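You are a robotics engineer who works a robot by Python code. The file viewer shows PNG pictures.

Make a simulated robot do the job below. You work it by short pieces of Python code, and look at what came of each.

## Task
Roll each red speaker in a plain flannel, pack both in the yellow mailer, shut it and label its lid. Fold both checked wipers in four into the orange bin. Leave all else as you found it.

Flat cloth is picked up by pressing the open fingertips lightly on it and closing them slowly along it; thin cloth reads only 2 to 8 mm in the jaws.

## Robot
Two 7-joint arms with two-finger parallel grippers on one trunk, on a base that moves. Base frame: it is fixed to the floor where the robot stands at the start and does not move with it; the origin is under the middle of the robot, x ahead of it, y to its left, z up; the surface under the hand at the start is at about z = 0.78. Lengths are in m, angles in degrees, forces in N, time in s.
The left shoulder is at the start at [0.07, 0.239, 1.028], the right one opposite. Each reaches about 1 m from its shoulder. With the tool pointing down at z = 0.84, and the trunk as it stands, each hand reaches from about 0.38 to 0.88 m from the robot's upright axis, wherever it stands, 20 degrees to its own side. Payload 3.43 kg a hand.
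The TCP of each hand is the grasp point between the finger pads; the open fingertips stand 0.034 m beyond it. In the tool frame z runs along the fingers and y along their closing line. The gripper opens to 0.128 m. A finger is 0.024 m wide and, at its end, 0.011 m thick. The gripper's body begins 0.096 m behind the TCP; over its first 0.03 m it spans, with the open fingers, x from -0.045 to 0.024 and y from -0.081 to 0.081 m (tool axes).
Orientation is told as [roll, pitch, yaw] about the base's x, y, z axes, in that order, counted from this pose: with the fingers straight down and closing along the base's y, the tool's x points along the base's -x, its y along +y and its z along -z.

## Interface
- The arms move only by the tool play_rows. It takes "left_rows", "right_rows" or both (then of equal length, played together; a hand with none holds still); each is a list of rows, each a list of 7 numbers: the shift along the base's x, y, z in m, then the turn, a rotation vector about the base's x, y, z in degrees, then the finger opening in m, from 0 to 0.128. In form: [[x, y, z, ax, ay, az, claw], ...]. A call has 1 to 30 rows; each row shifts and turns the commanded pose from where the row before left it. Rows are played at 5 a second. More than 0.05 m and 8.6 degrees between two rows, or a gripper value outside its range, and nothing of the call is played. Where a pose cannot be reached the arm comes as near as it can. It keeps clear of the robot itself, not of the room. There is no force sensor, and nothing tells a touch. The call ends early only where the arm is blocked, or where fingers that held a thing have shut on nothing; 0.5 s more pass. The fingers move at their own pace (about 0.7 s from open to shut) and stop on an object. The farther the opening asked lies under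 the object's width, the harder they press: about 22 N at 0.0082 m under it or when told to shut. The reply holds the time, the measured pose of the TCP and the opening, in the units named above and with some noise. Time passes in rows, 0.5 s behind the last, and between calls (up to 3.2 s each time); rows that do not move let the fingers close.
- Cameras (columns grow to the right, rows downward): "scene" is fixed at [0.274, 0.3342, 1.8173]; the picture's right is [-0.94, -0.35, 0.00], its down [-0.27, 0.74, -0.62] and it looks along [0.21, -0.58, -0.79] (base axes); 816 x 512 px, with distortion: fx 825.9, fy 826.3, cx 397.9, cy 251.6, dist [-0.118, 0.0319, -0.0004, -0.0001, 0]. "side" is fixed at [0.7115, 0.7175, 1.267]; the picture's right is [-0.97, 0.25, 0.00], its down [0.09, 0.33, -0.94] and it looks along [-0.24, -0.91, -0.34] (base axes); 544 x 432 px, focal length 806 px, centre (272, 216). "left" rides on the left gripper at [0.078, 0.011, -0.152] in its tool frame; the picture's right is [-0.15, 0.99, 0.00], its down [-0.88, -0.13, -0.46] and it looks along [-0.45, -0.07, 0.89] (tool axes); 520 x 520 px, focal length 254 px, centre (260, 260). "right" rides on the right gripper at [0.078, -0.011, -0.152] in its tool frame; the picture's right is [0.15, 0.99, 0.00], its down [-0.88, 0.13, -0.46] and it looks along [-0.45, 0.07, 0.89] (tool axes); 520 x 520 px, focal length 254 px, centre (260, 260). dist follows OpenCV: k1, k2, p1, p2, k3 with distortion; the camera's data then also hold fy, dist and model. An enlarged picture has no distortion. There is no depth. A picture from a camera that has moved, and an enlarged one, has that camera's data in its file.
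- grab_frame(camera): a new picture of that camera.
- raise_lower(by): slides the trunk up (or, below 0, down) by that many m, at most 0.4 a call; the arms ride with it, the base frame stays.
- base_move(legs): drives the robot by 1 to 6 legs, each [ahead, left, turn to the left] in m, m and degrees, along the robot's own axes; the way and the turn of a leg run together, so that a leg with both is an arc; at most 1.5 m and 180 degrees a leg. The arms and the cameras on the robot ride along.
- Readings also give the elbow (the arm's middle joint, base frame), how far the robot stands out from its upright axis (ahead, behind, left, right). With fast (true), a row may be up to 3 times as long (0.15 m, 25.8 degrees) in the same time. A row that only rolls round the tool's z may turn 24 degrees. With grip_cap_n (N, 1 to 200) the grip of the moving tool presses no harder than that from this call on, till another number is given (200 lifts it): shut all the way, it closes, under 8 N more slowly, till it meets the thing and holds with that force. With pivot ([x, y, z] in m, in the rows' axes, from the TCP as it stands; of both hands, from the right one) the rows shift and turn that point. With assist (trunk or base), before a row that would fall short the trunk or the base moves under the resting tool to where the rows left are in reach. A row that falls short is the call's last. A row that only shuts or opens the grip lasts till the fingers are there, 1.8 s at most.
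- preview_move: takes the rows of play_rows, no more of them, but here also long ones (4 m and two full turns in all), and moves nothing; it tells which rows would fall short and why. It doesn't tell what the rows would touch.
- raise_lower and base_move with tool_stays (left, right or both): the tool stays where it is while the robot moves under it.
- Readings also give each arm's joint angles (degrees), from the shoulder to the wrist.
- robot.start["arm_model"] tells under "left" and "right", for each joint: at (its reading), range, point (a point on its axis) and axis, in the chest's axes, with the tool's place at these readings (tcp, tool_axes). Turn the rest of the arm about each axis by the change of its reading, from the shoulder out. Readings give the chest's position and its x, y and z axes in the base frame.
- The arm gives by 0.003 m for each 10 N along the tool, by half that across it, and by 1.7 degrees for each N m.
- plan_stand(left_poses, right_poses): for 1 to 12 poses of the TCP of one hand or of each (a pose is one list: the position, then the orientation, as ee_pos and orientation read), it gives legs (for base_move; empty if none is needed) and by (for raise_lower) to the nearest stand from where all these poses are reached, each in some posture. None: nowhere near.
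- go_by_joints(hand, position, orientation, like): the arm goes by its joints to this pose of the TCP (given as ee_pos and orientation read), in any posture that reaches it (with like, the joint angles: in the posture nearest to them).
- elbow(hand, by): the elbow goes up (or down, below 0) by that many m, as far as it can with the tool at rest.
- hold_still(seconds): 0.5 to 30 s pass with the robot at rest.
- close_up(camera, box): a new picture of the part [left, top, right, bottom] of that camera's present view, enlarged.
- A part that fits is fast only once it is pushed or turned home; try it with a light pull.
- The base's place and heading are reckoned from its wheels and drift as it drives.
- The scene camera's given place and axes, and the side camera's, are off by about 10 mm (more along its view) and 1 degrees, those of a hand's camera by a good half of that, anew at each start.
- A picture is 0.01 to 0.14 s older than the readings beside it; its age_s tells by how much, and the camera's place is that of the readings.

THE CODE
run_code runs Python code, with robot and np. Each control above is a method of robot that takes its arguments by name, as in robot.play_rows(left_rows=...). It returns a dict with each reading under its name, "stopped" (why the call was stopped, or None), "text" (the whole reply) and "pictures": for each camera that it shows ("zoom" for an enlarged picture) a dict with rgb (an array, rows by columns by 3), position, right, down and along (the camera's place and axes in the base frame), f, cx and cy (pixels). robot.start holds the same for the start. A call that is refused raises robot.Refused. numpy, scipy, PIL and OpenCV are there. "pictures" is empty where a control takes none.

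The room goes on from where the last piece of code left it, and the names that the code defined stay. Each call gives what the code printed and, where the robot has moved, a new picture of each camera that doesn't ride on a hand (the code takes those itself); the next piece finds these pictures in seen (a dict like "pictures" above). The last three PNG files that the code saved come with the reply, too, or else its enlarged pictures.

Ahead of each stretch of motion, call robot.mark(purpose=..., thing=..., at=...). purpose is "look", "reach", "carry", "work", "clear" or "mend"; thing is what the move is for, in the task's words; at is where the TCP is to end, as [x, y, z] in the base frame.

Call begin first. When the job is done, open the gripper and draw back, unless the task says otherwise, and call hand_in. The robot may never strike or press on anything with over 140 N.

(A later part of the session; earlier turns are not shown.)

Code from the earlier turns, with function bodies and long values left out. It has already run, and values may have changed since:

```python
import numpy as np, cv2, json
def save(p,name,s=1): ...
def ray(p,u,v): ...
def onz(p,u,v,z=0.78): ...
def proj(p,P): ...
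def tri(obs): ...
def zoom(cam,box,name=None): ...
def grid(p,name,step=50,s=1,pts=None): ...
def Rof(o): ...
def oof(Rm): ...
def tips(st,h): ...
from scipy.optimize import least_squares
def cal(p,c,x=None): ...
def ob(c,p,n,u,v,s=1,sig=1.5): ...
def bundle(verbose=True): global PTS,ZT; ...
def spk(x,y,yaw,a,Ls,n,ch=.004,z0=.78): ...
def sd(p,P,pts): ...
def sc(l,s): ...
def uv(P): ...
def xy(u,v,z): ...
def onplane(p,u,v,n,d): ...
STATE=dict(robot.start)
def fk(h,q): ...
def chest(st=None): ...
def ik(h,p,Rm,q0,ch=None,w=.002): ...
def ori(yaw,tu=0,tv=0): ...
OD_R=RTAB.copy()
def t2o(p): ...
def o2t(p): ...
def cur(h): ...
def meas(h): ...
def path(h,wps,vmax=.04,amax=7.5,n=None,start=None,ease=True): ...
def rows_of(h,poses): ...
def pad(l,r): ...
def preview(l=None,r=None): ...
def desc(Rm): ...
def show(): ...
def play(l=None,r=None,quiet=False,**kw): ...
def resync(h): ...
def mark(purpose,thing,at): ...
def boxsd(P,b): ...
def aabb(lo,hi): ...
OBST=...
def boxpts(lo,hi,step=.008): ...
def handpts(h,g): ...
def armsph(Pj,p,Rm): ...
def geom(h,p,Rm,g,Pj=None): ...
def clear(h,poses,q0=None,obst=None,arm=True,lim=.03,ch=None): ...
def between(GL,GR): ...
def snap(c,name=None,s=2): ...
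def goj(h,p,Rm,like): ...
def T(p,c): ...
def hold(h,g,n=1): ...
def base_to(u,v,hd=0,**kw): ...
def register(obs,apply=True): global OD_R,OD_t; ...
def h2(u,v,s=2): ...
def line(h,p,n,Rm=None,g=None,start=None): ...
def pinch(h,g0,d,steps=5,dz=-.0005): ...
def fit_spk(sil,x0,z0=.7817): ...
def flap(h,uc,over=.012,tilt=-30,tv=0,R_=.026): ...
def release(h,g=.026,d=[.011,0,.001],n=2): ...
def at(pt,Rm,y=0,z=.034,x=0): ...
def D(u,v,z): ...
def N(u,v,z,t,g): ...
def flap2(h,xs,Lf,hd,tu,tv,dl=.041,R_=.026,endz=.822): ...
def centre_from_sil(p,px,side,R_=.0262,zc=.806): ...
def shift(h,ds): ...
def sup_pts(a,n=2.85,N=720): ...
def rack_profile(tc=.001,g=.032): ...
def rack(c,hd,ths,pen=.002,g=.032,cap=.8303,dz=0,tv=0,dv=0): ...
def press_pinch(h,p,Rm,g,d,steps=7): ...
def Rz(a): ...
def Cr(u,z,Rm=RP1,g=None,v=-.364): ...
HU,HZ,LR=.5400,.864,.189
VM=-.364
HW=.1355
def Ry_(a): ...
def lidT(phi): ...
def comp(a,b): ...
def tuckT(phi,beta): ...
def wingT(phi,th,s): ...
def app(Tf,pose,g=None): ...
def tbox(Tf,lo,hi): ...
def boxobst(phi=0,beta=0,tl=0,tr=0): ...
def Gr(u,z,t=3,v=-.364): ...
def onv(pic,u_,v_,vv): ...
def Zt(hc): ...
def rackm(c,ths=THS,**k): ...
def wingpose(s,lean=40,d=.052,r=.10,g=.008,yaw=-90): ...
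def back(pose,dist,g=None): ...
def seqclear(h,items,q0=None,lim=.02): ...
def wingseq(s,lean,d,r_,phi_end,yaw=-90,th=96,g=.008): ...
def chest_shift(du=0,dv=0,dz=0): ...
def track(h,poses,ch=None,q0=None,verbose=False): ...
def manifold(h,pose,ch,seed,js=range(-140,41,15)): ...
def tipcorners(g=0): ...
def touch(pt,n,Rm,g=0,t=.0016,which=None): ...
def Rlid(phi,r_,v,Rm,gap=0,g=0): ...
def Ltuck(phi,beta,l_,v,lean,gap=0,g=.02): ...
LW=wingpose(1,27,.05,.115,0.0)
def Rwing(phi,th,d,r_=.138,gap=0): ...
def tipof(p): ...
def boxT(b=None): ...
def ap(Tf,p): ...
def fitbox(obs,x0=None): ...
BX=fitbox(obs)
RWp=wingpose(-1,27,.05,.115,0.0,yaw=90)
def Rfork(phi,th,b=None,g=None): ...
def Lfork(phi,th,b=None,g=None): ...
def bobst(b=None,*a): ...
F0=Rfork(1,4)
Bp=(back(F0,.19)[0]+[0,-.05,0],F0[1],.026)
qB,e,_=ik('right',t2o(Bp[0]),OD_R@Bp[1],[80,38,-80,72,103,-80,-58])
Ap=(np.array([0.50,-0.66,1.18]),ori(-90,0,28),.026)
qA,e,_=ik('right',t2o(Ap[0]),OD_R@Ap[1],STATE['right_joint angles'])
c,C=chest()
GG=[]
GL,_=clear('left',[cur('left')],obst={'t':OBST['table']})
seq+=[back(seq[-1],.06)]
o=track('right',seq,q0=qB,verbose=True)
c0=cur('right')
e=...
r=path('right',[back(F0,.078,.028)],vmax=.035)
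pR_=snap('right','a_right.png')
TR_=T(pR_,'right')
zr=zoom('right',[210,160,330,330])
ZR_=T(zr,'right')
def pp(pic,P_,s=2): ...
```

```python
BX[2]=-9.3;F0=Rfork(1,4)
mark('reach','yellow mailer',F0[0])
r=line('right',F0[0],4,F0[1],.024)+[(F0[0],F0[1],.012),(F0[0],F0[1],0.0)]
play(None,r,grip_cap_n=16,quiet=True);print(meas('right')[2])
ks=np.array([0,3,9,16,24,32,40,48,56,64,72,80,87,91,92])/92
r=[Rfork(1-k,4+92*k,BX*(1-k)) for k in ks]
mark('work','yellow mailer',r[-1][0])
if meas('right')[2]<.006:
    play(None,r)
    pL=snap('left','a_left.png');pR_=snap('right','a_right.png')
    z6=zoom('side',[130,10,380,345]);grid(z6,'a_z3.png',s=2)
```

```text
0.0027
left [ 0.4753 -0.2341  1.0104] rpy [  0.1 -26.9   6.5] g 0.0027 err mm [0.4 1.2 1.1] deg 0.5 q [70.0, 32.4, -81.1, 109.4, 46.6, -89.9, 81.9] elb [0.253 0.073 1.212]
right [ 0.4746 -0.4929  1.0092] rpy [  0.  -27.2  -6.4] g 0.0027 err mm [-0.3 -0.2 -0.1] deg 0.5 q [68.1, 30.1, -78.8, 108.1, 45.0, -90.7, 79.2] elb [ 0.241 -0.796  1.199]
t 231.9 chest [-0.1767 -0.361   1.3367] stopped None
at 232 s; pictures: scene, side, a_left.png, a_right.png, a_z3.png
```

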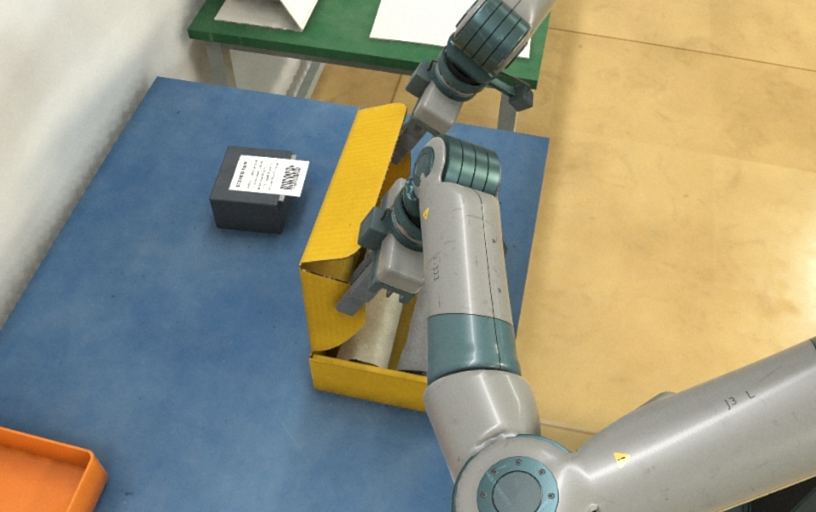

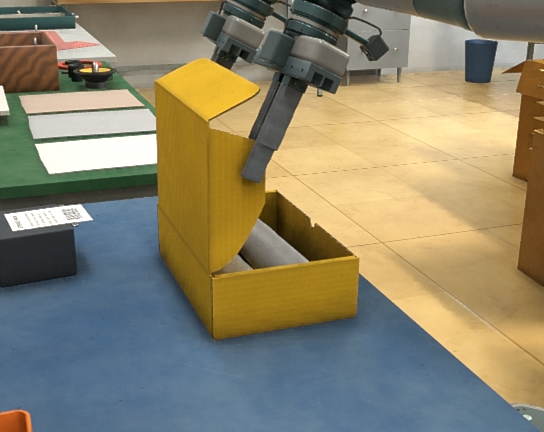

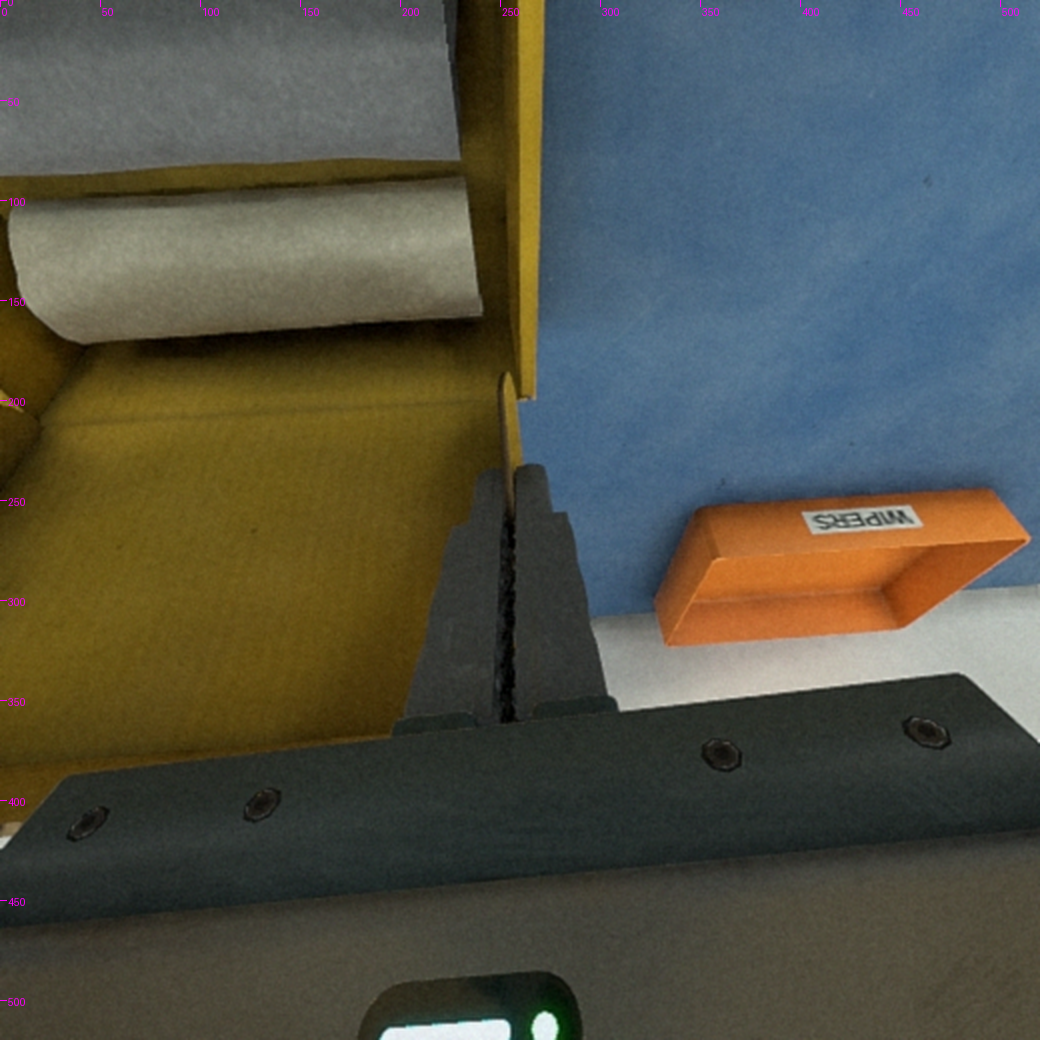

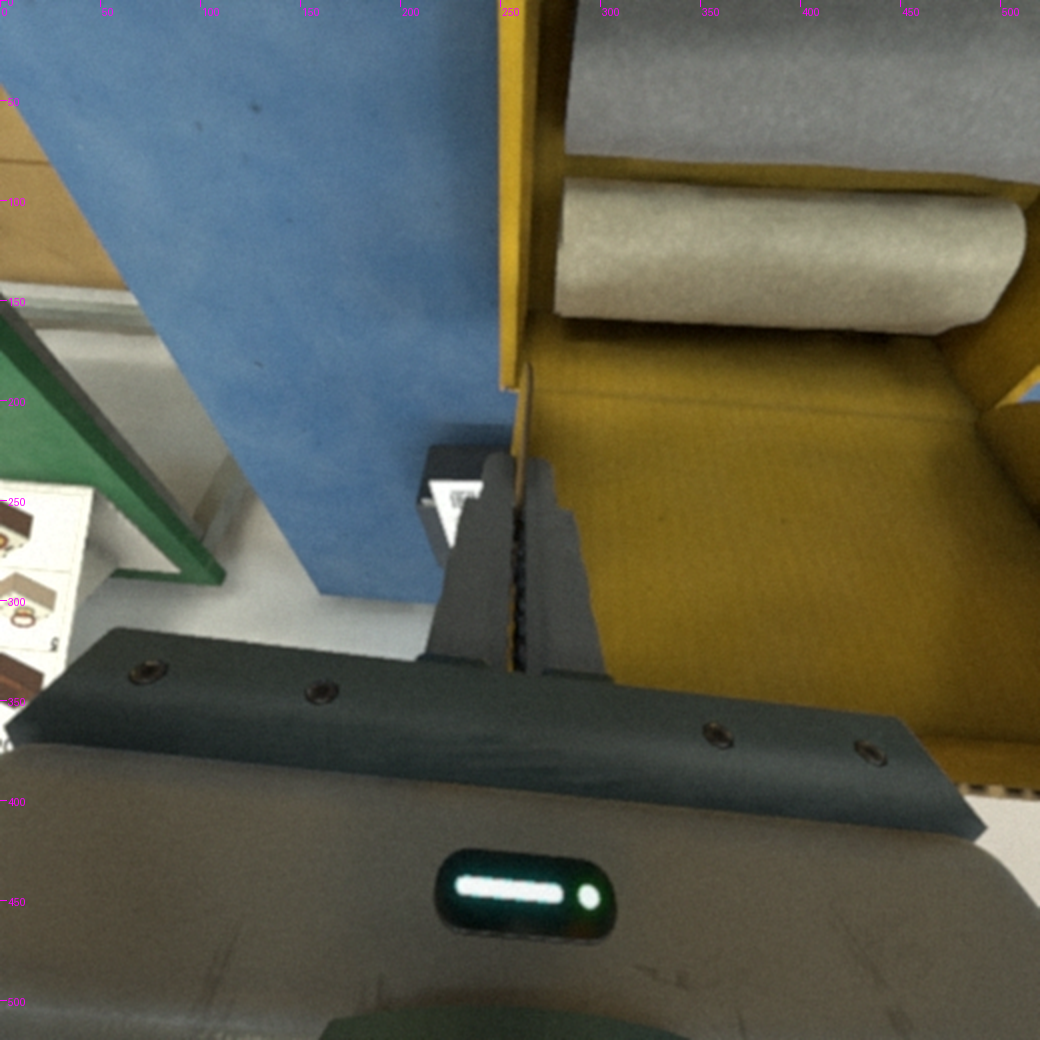

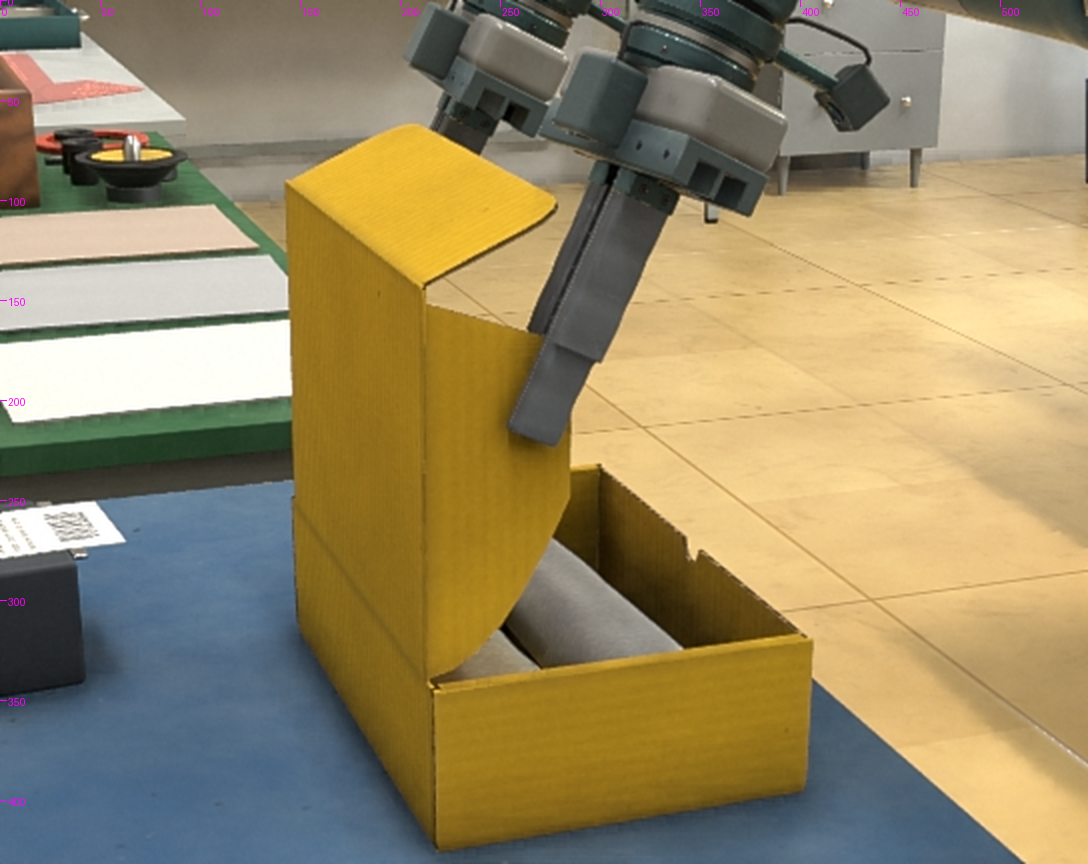

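```python
Z6=T(z6,'side');TR_=T(pR_,'right');TL_=T(pL,'left')
obs=[(Z6,[.541,-.2145,.7805],437,850),(Z6,[.346,-.2145,.7805],806,789),(Z6,[.346,-.2145,.864],812,637),(Z6,[.346,-.513,.864],602,464),(TR_,[.541,-.513,.864],500,389),(TL_,[.541,-.2145,.864],537,399)]
BX=fitbox(obs,np.zeros(3))
def inv(Tf): return Tf[0].T,-Tf[0].T@Tf[1]
def lidmove(dphi): return comp(boxT(),comp(lidT(dphi),inv(boxT())))
L0_,R0_=cur('left'),cur('right')
fs=[2,6,11,17,23,29,35,41,46,50,52]
l=[app(lidmove(f),L0_) for f in fs];r=[app(lidmove(f),R0_) for f in fs]
GL,_=clear('left',l,obst={k:v for k,v in bobst().items() if k in('table','front','wl','wr')});GR,_=clear('right',r,obst={k:v for k,v in bobst().items() if k in('table','front','wl','wr')});between(GL,GR)
x=preview(l,r)
if x['text'].startswith('every'):
    mark('work','yellow mailer',l[-1][0])
    play(l,r)
    pL=snap('left','a_left.png');pR_=snap('right','a_right.png')
    z6=zoom('side',[140,130,400,345]);grid(z6,'a_z3.png',s=2)
```

```text
box [-0.0038  0.0007  0.1392] res [-1.  1. -2.  2. -0.  3. -2. -0.  1. -2. -2. -7.]
left n 11 {('fing', 'wl'): (0.022, 10)} ikerr 0.0 q [  46.   32. -106.  113.  -39.  -95.  112.]
right n 11 {('fing', 'wr'): (0.0215, 10)} ikerr 0.0 q [  44.   32. -102.  113.  -41.  -91.  109.]
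hand to hand (0.1095, 0, 'body', 'body')
every row is in reach
left [ 0.3839 -0.2344  0.9063] rpy [-24.  -77.9  27.5] g 0.0027 err mm [-0.   1.1  1.1] deg 0.3 q [45.9, 31.9, -105.7, 113.8, -39.2, -95.6, 111.8] elb [0.163 0.072 1.067]
right [ 0.386  -0.493   0.9078] rpy [ 26.  -78.  -29.8] g 0.0027 err mm [ 1.8 -0.1  3.1] deg 0.9 q [43.6, 31.3, -101.8, 112.8, -40.7, -92.0, 109.3] elb [ 0.139 -0.802  1.056]
t 234.7 chest [-0.1779 -0.3612  1.3371] stopped None
at 235 s; pictures: scene, side, a_left.png, a_right.png, a_z3.png
```

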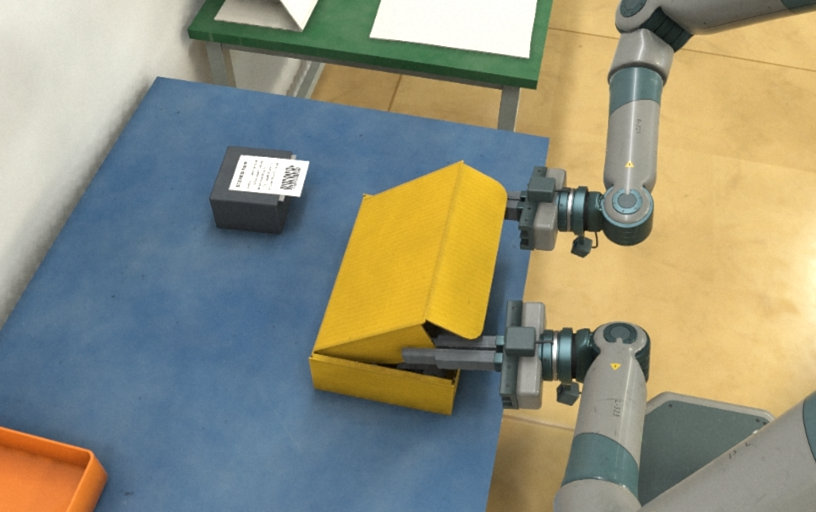

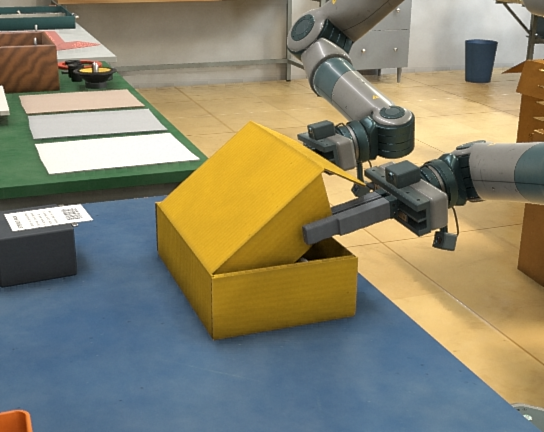

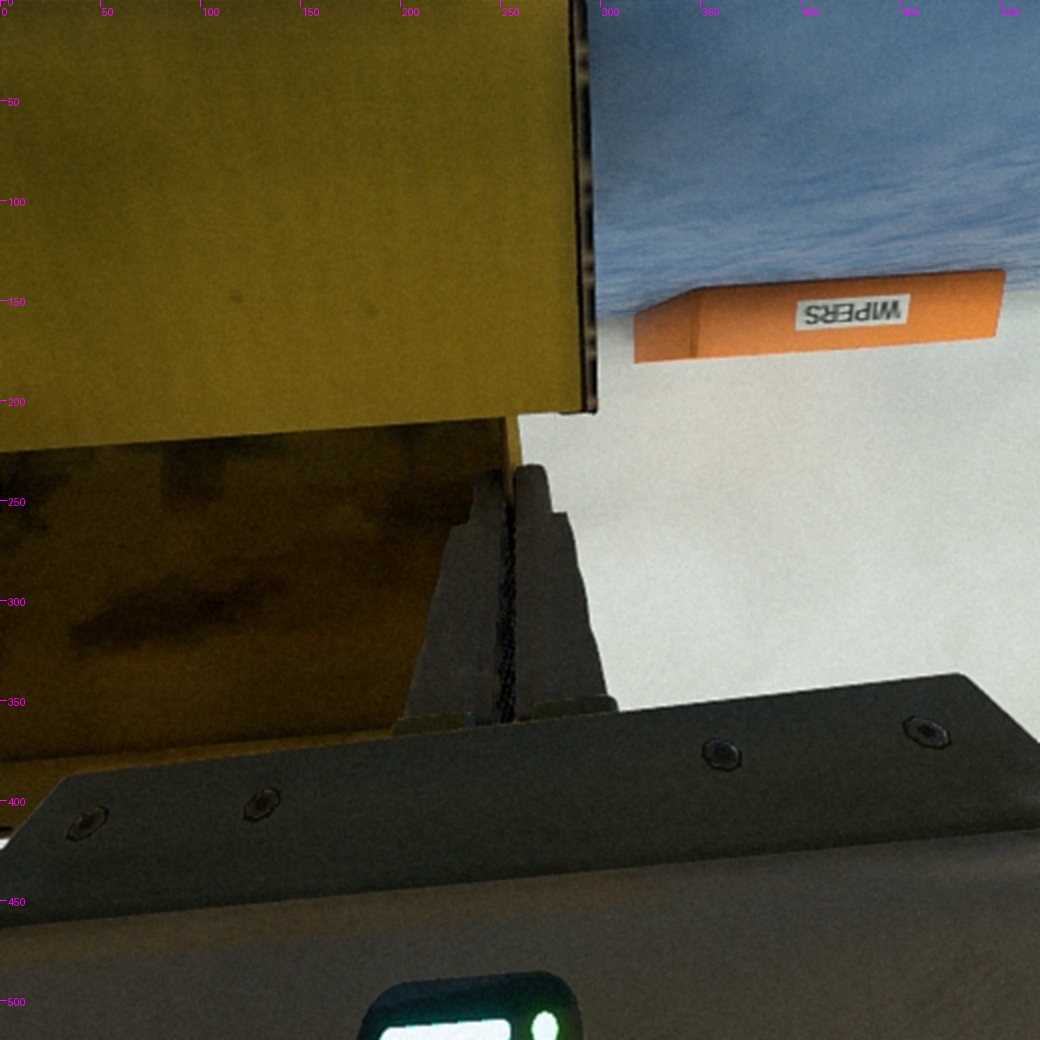

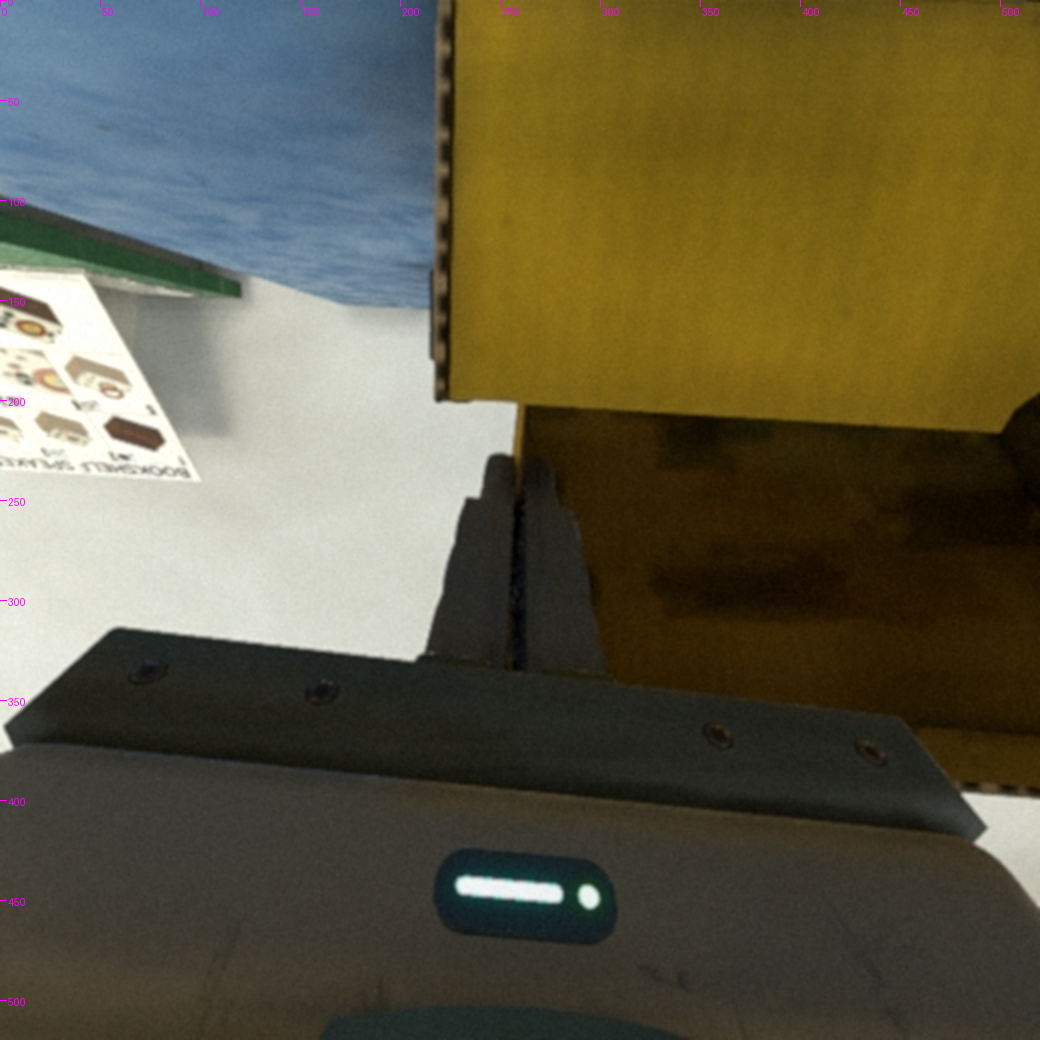

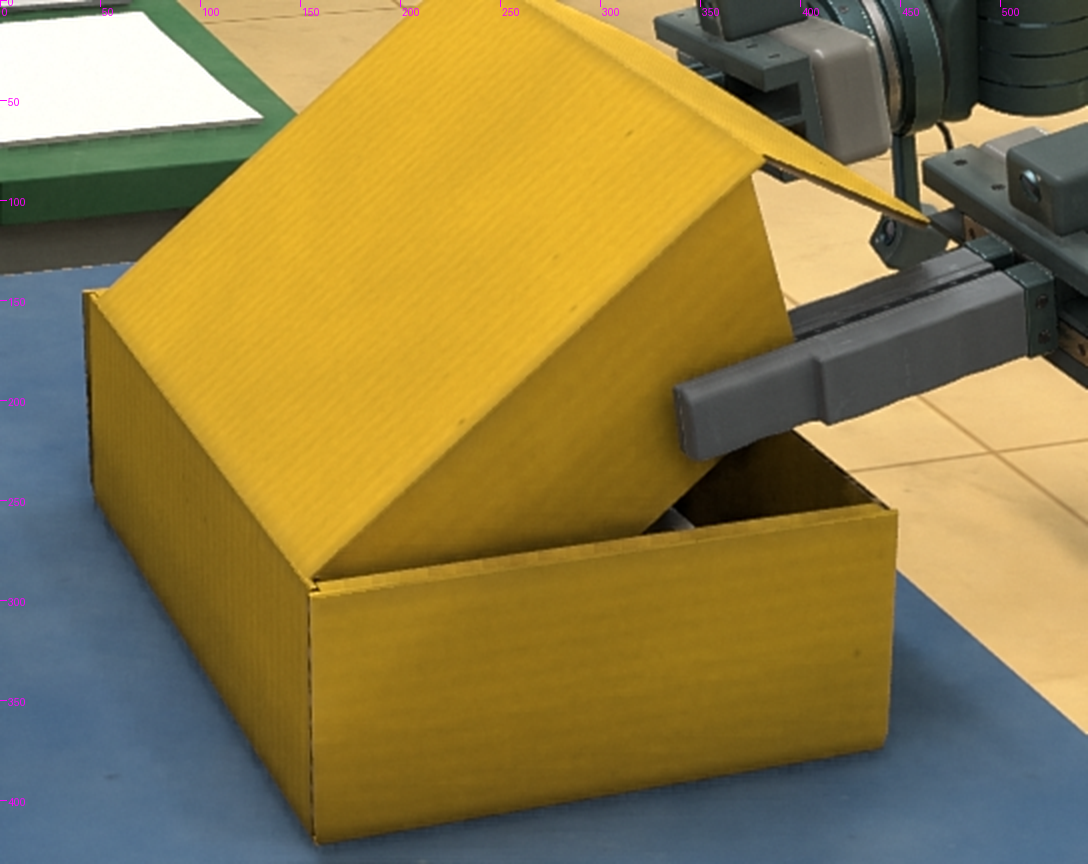

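```python
mark('clear','yellow mailer',cur('left')[0])
r=hold('right',.012)+hold('right',.026)+hold('right',.026)
l=hold('left',0.0)+hold('left',.012)+hold('left',.026)
play(l,r,grip_cap_n=200)
z6=zoom('side',[140,110,400,345]);grid(z6,'a_z3.png',s=2)
zc_=zoom('scene',[290,140,540,425]);grid(zc_,'a_z.png',s=2)
```

```text
left [ 0.3837 -0.2357  0.9066] rpy [-22.8 -77.7  26.3] g 0.0258 err mm [-0.3 -0.1  1.4] deg 0.3 q [45.9, 31.8, -105.5, 113.9, -38.9, -95.6, 111.4] elb [0.163 0.072 1.066]
right [ 0.3846 -0.4926  0.9047] rpy [ 23.7 -77.9 -26.6] g 0.0259 err mm [0.4 0.3 0. ] deg 0.2 q [43.6, 31.6, -102.1, 112.7, -40.8, -91.1, 109.1] elb [ 0.138 -0.804  1.056]
t 236.7 chest [-0.1781 -0.3612  1.337 ] stopped None
at 237 s; pictures: scene, side, a_z3.png, a_z.png
```

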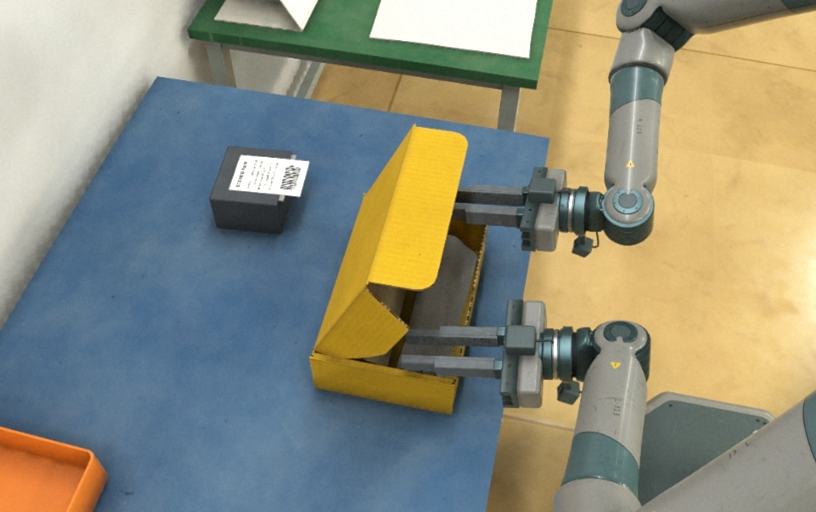

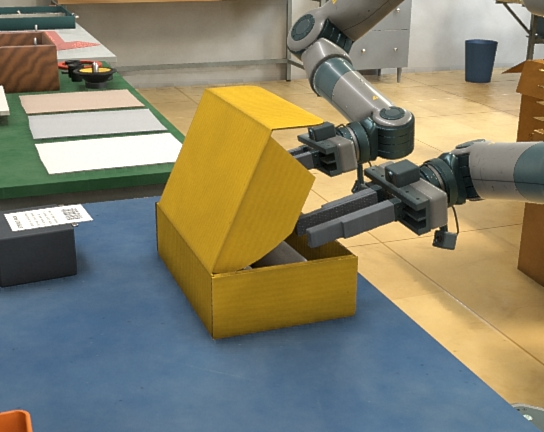

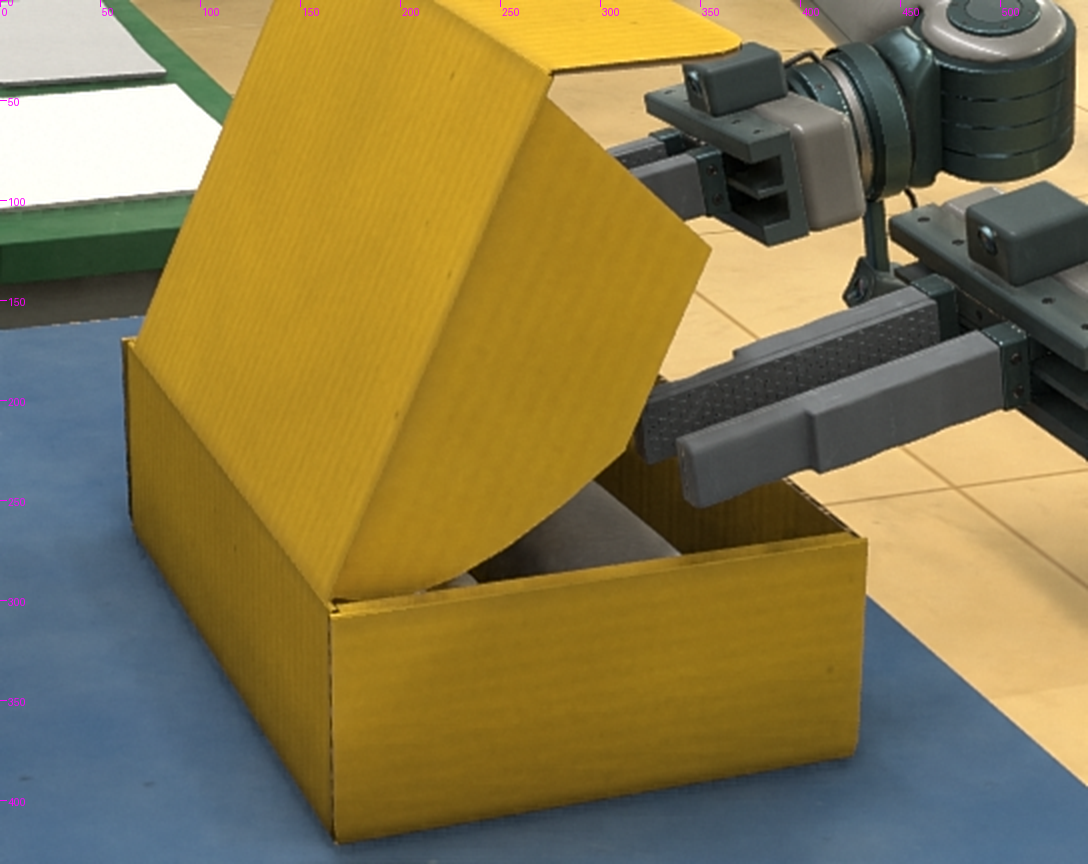

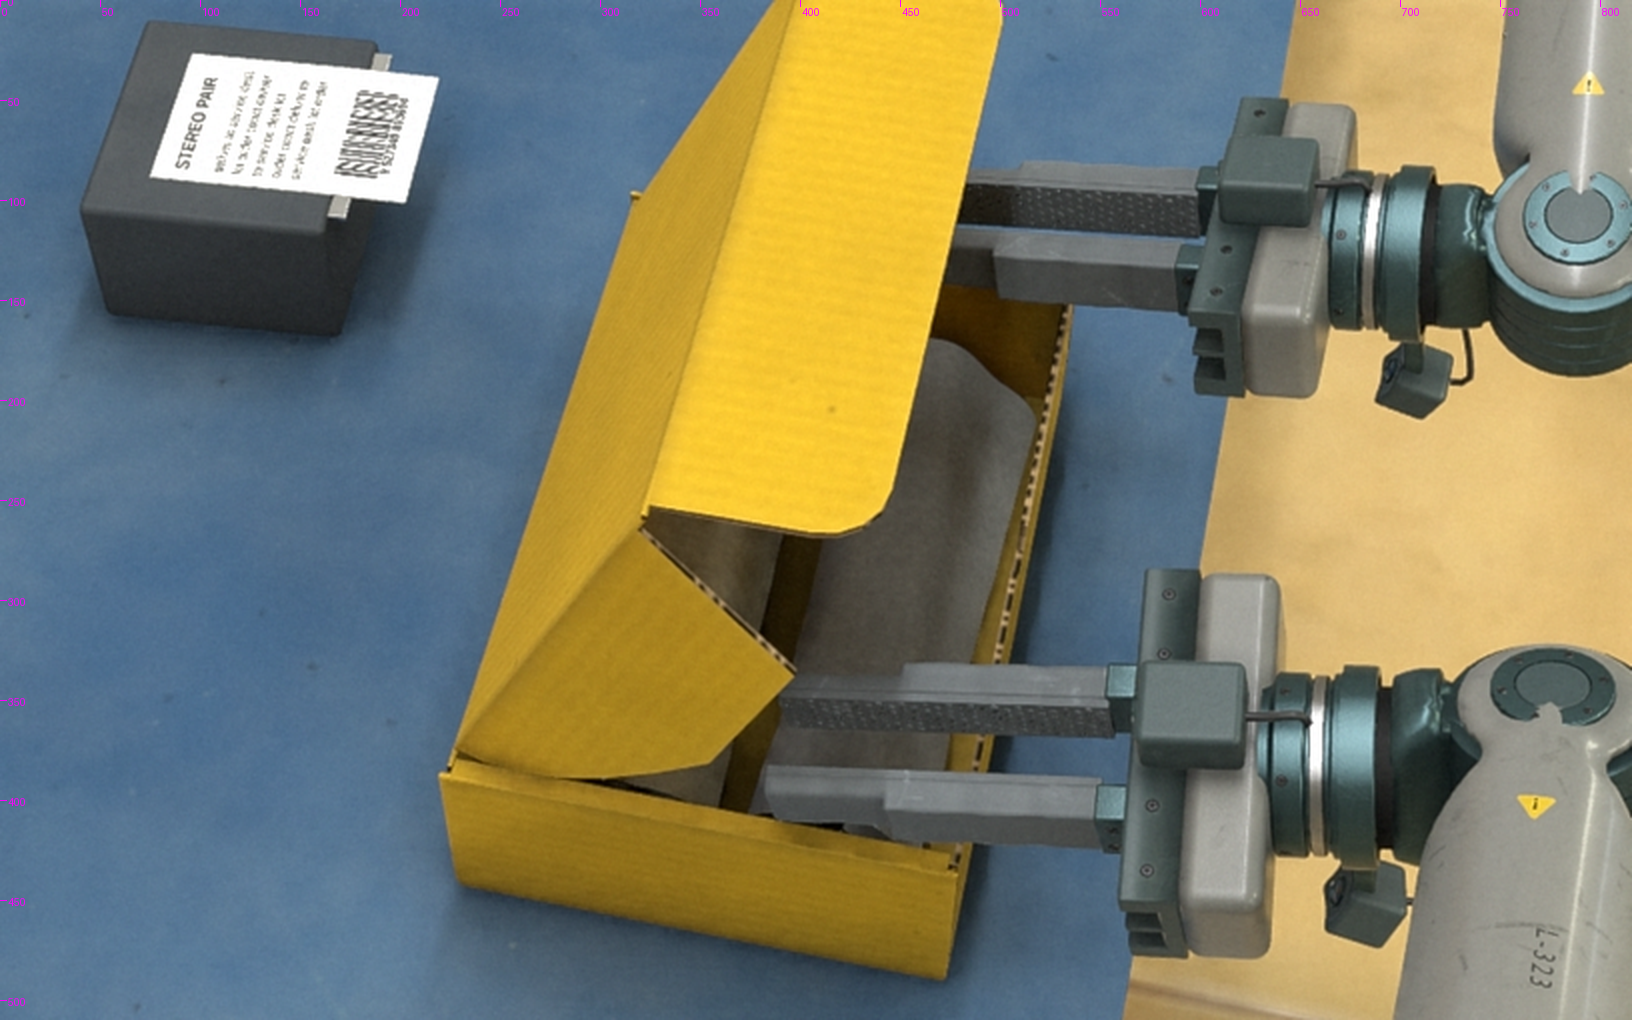

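```python
pL=snap('left','a_left.png');pR_=snap('right','a_right.png')
Z6=T(z6,'side');Zc=T(zc_,'scene')
obs=[(Z6,[.541,-.2145,.7805],336,843),(Z6,[.346,-.2145,.7805],856,754),(Z6,[.346,-.2145,.864],867,538),(Z6,[.541,-.513,.864],123,339),(Zc,[.541,-.2145,.864],440,775),(Zc,[.346,-.2145,.7805],946,979),(Zc,[.541,-.513,.864],632,193)]
BX=fitbox(obs)
ob2=[(Z6,[HU,VM+HW+.074,HZ+.159],711,249),(Z6,[HU,VM+HW+.074,HZ+.086],627,449),(Z6,[HU,VM+HW,HZ+LR],552,76),(Zc,[HU,VM+HW+.074,HZ+.159],795,673),(Zc,[HU,VM+HW+.074,HZ+.086],710,763),(Zc,[HU,VM+HW,HZ+LR],645,517)]
f=lambda x:np.concatenate([np.array(proj(p,ap(comp(boxT(),wingT(x[0],x[1],1)),P_))).ravel()*2-[a,b] for p,P_,a,b in ob2])
s=least_squares(f,[27,80]);print(s.x,s.fun.round(0))
TR_=T(pR_,'right');TL_=T(pL,'left')
for th in (70,78,86): print(th,[pp(TR_,ap(comp(boxT(),wingT(s.x[0],th,-1)),p)) for p in ([HU,VM-HW-.074,HZ+.159],[HU,VM-HW-.074,HZ+.086])],[pp(TL_,ap(comp(boxT(),wingT(s.x[0],th,1)),p)) for p in ([HU,VM+HW+.074,HZ+.159],[HU,VM+HW+.074,HZ+.086])])
```

```text
box [-0.004   0.0002  0.8931] res [-1.  2.  0.  3.  1.  4. -2. -1.  2. -0.  1.  0.  0. -4.]
[24.4762 78.0754] [ 6. -5.  1. -5. -1. -1.  2.  3. -0. -1.  3. -5.]
70 [[432.0, 661.0], [448.0, 498.0]] [[600.0, 685.0], [584.0, 509.0]]
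78 [[453.0, 664.0], [468.0, 499.0]] [[577.0, 688.0], [561.0, 509.0]]
86 [[476.0, 666.0], [491.0, 500.0]] [[552.0, 690.0], [537.0, 510.0]]
at 237 s; pictures: a_left.png, a_right.png
```

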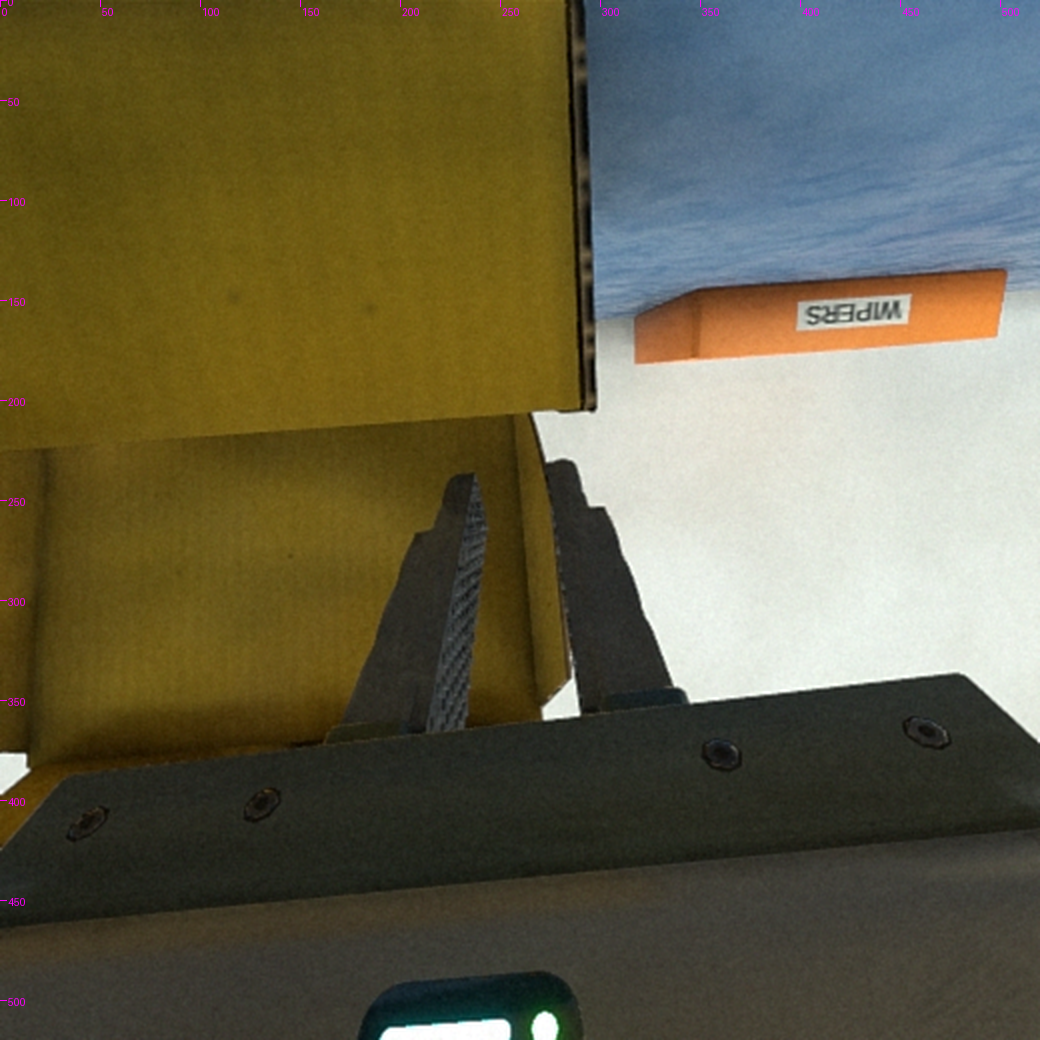

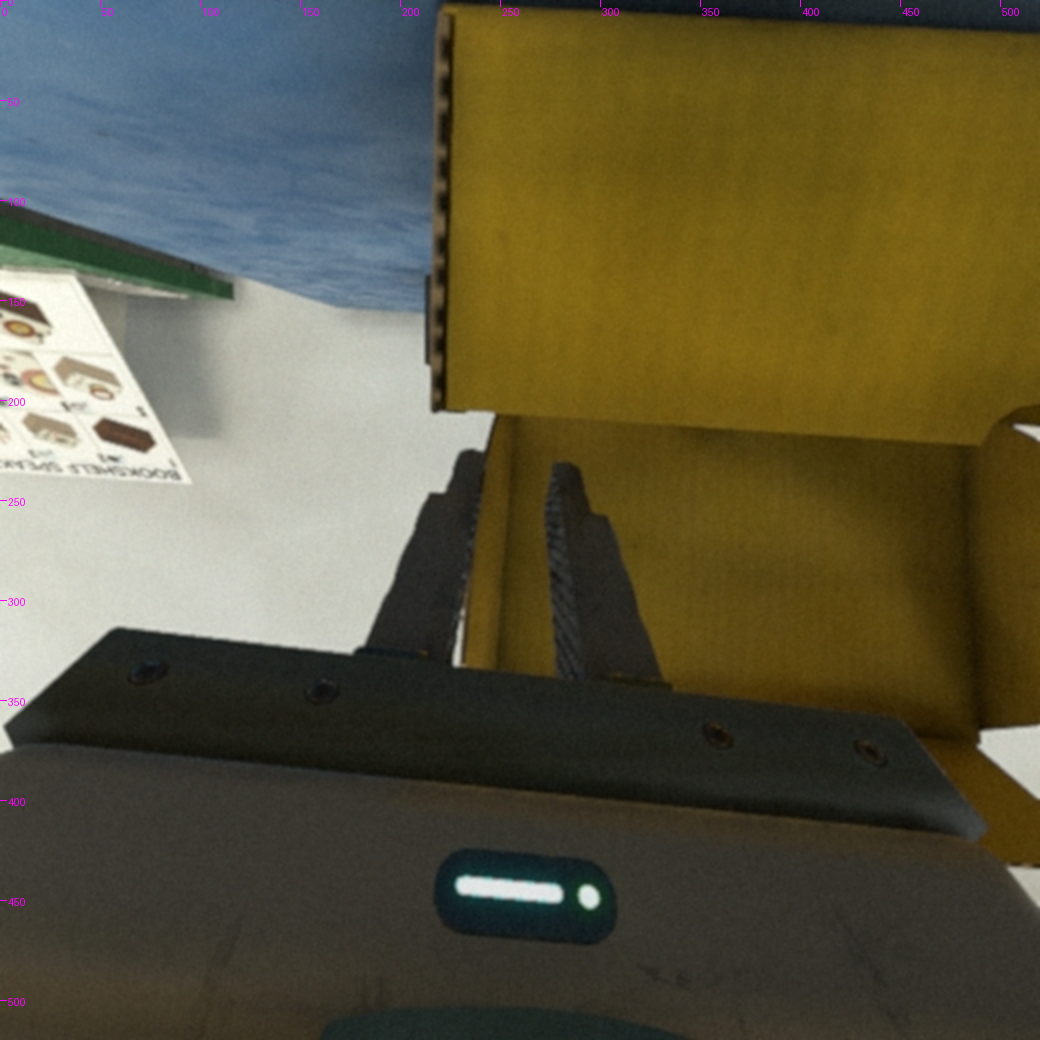

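```python
PH0=24.5
seq=[(51,90,.032),(49.5,83,.036),(45,80,.036),(38,80,.036),(31,80,.034),(26,80,.03),(PH0,80,.024),(PH0,80,.012),(PH0,80,0.0)]
l=[Lfork(f,t-1,None,g) for f,t,g in seq];r=[Rfork(f,t+1.5,None,g) for f,t,g in seq]
o=bobst(None,PH0,66,78.5,82)
GL,_=clear('left',l[:7],obst=o,lim=.012);GR,_=clear('right',r[:7],obst=o,lim=.012)
mark('mend','yellow mailer',l[-1][0])
play(l,r,grip_cap_n=16)
if meas('left')[2]<.005 and meas('right')[2]<.005 and meas('left')[2]>.001 and meas('right')[2]>.001:
    seq=[(PH0,85),(PH0+1,91),(PH0+4,95),(34,95),(40,95),(46,95),(50.5,95),(53,95),(53.5,95)]
    l=[Lfork(f,t) for f,t in seq];r=[Rfork(f,t) for f,t in seq]
    mark('work','yellow mailer',l[-1][0])
    play(l,r)
    z6=zoom('side',[140,110,400,345]);grid(z6,'a_z3.png',s=2)
    zc_=zoom('scene',[290,140,540,425]);grid(zc_,'a_z.png',s=2)
```

```text
left n 7 {('fing', 'wingL'): (0.0083, 2)} ikerr 0.0 q [  68.   41. -103.  126.    7.  -80.   90.]
right n 7 {('fing', 'wingR'): (0.0097, 6)} ikerr 0.0 q [  66.   40. -100.  124.    8.  -77.   88.]
left [ 0.4168 -0.2176  0.971 ] rpy [  6.9 -50.7 -14.1] g 0.0028 err mm [-0.4  0.   1.4] deg 0.4 q [67.7, 40.9, -102.8, 126.9, 7.5, -80.8, 90.7] elb [0.213 0.128 1.2  ]
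right [ 0.4223 -0.5111  0.9696] rpy [ -5.7 -51.   12.5] g 0.0027 err mm [ 1.1 -0.3  0.2] deg 0.6 q [65.9, 39.7, -99.9, 124.8, 7.7, -78.9, 88.4] elb [ 0.196 -0.856  1.189]
t 239.6 chest [-0.1773 -0.3611  1.3371] stopped None
left [ 0.3798 -0.235   0.8988] rpy [-24.5 -79.6  28.1] g 0.0027 err mm [-0.7  1.4  0.8] deg 0.3 q [49.1, 30.0, -112.1, 112.0, -38.9, -99.3, 115.9] elb [0.179 0.059 1.075]
right [ 0.3868 -0.4967  0.9001] rpy [ 21.9 -79.7 -23.9] g 0.0027 err mm [ 2.2 -0.7  2.1] deg 0.3 q [47.3, 31.2, -108.1, 111.3, -40.9, -92.7, 112.9] elb [ 0.154 -0.802  1.07 ]
t 242.0 chest [-0.1778 -0.361   1.3367] stopped None
at 242 s; pictures: scene, side, a_z3.png, a_z.png
```

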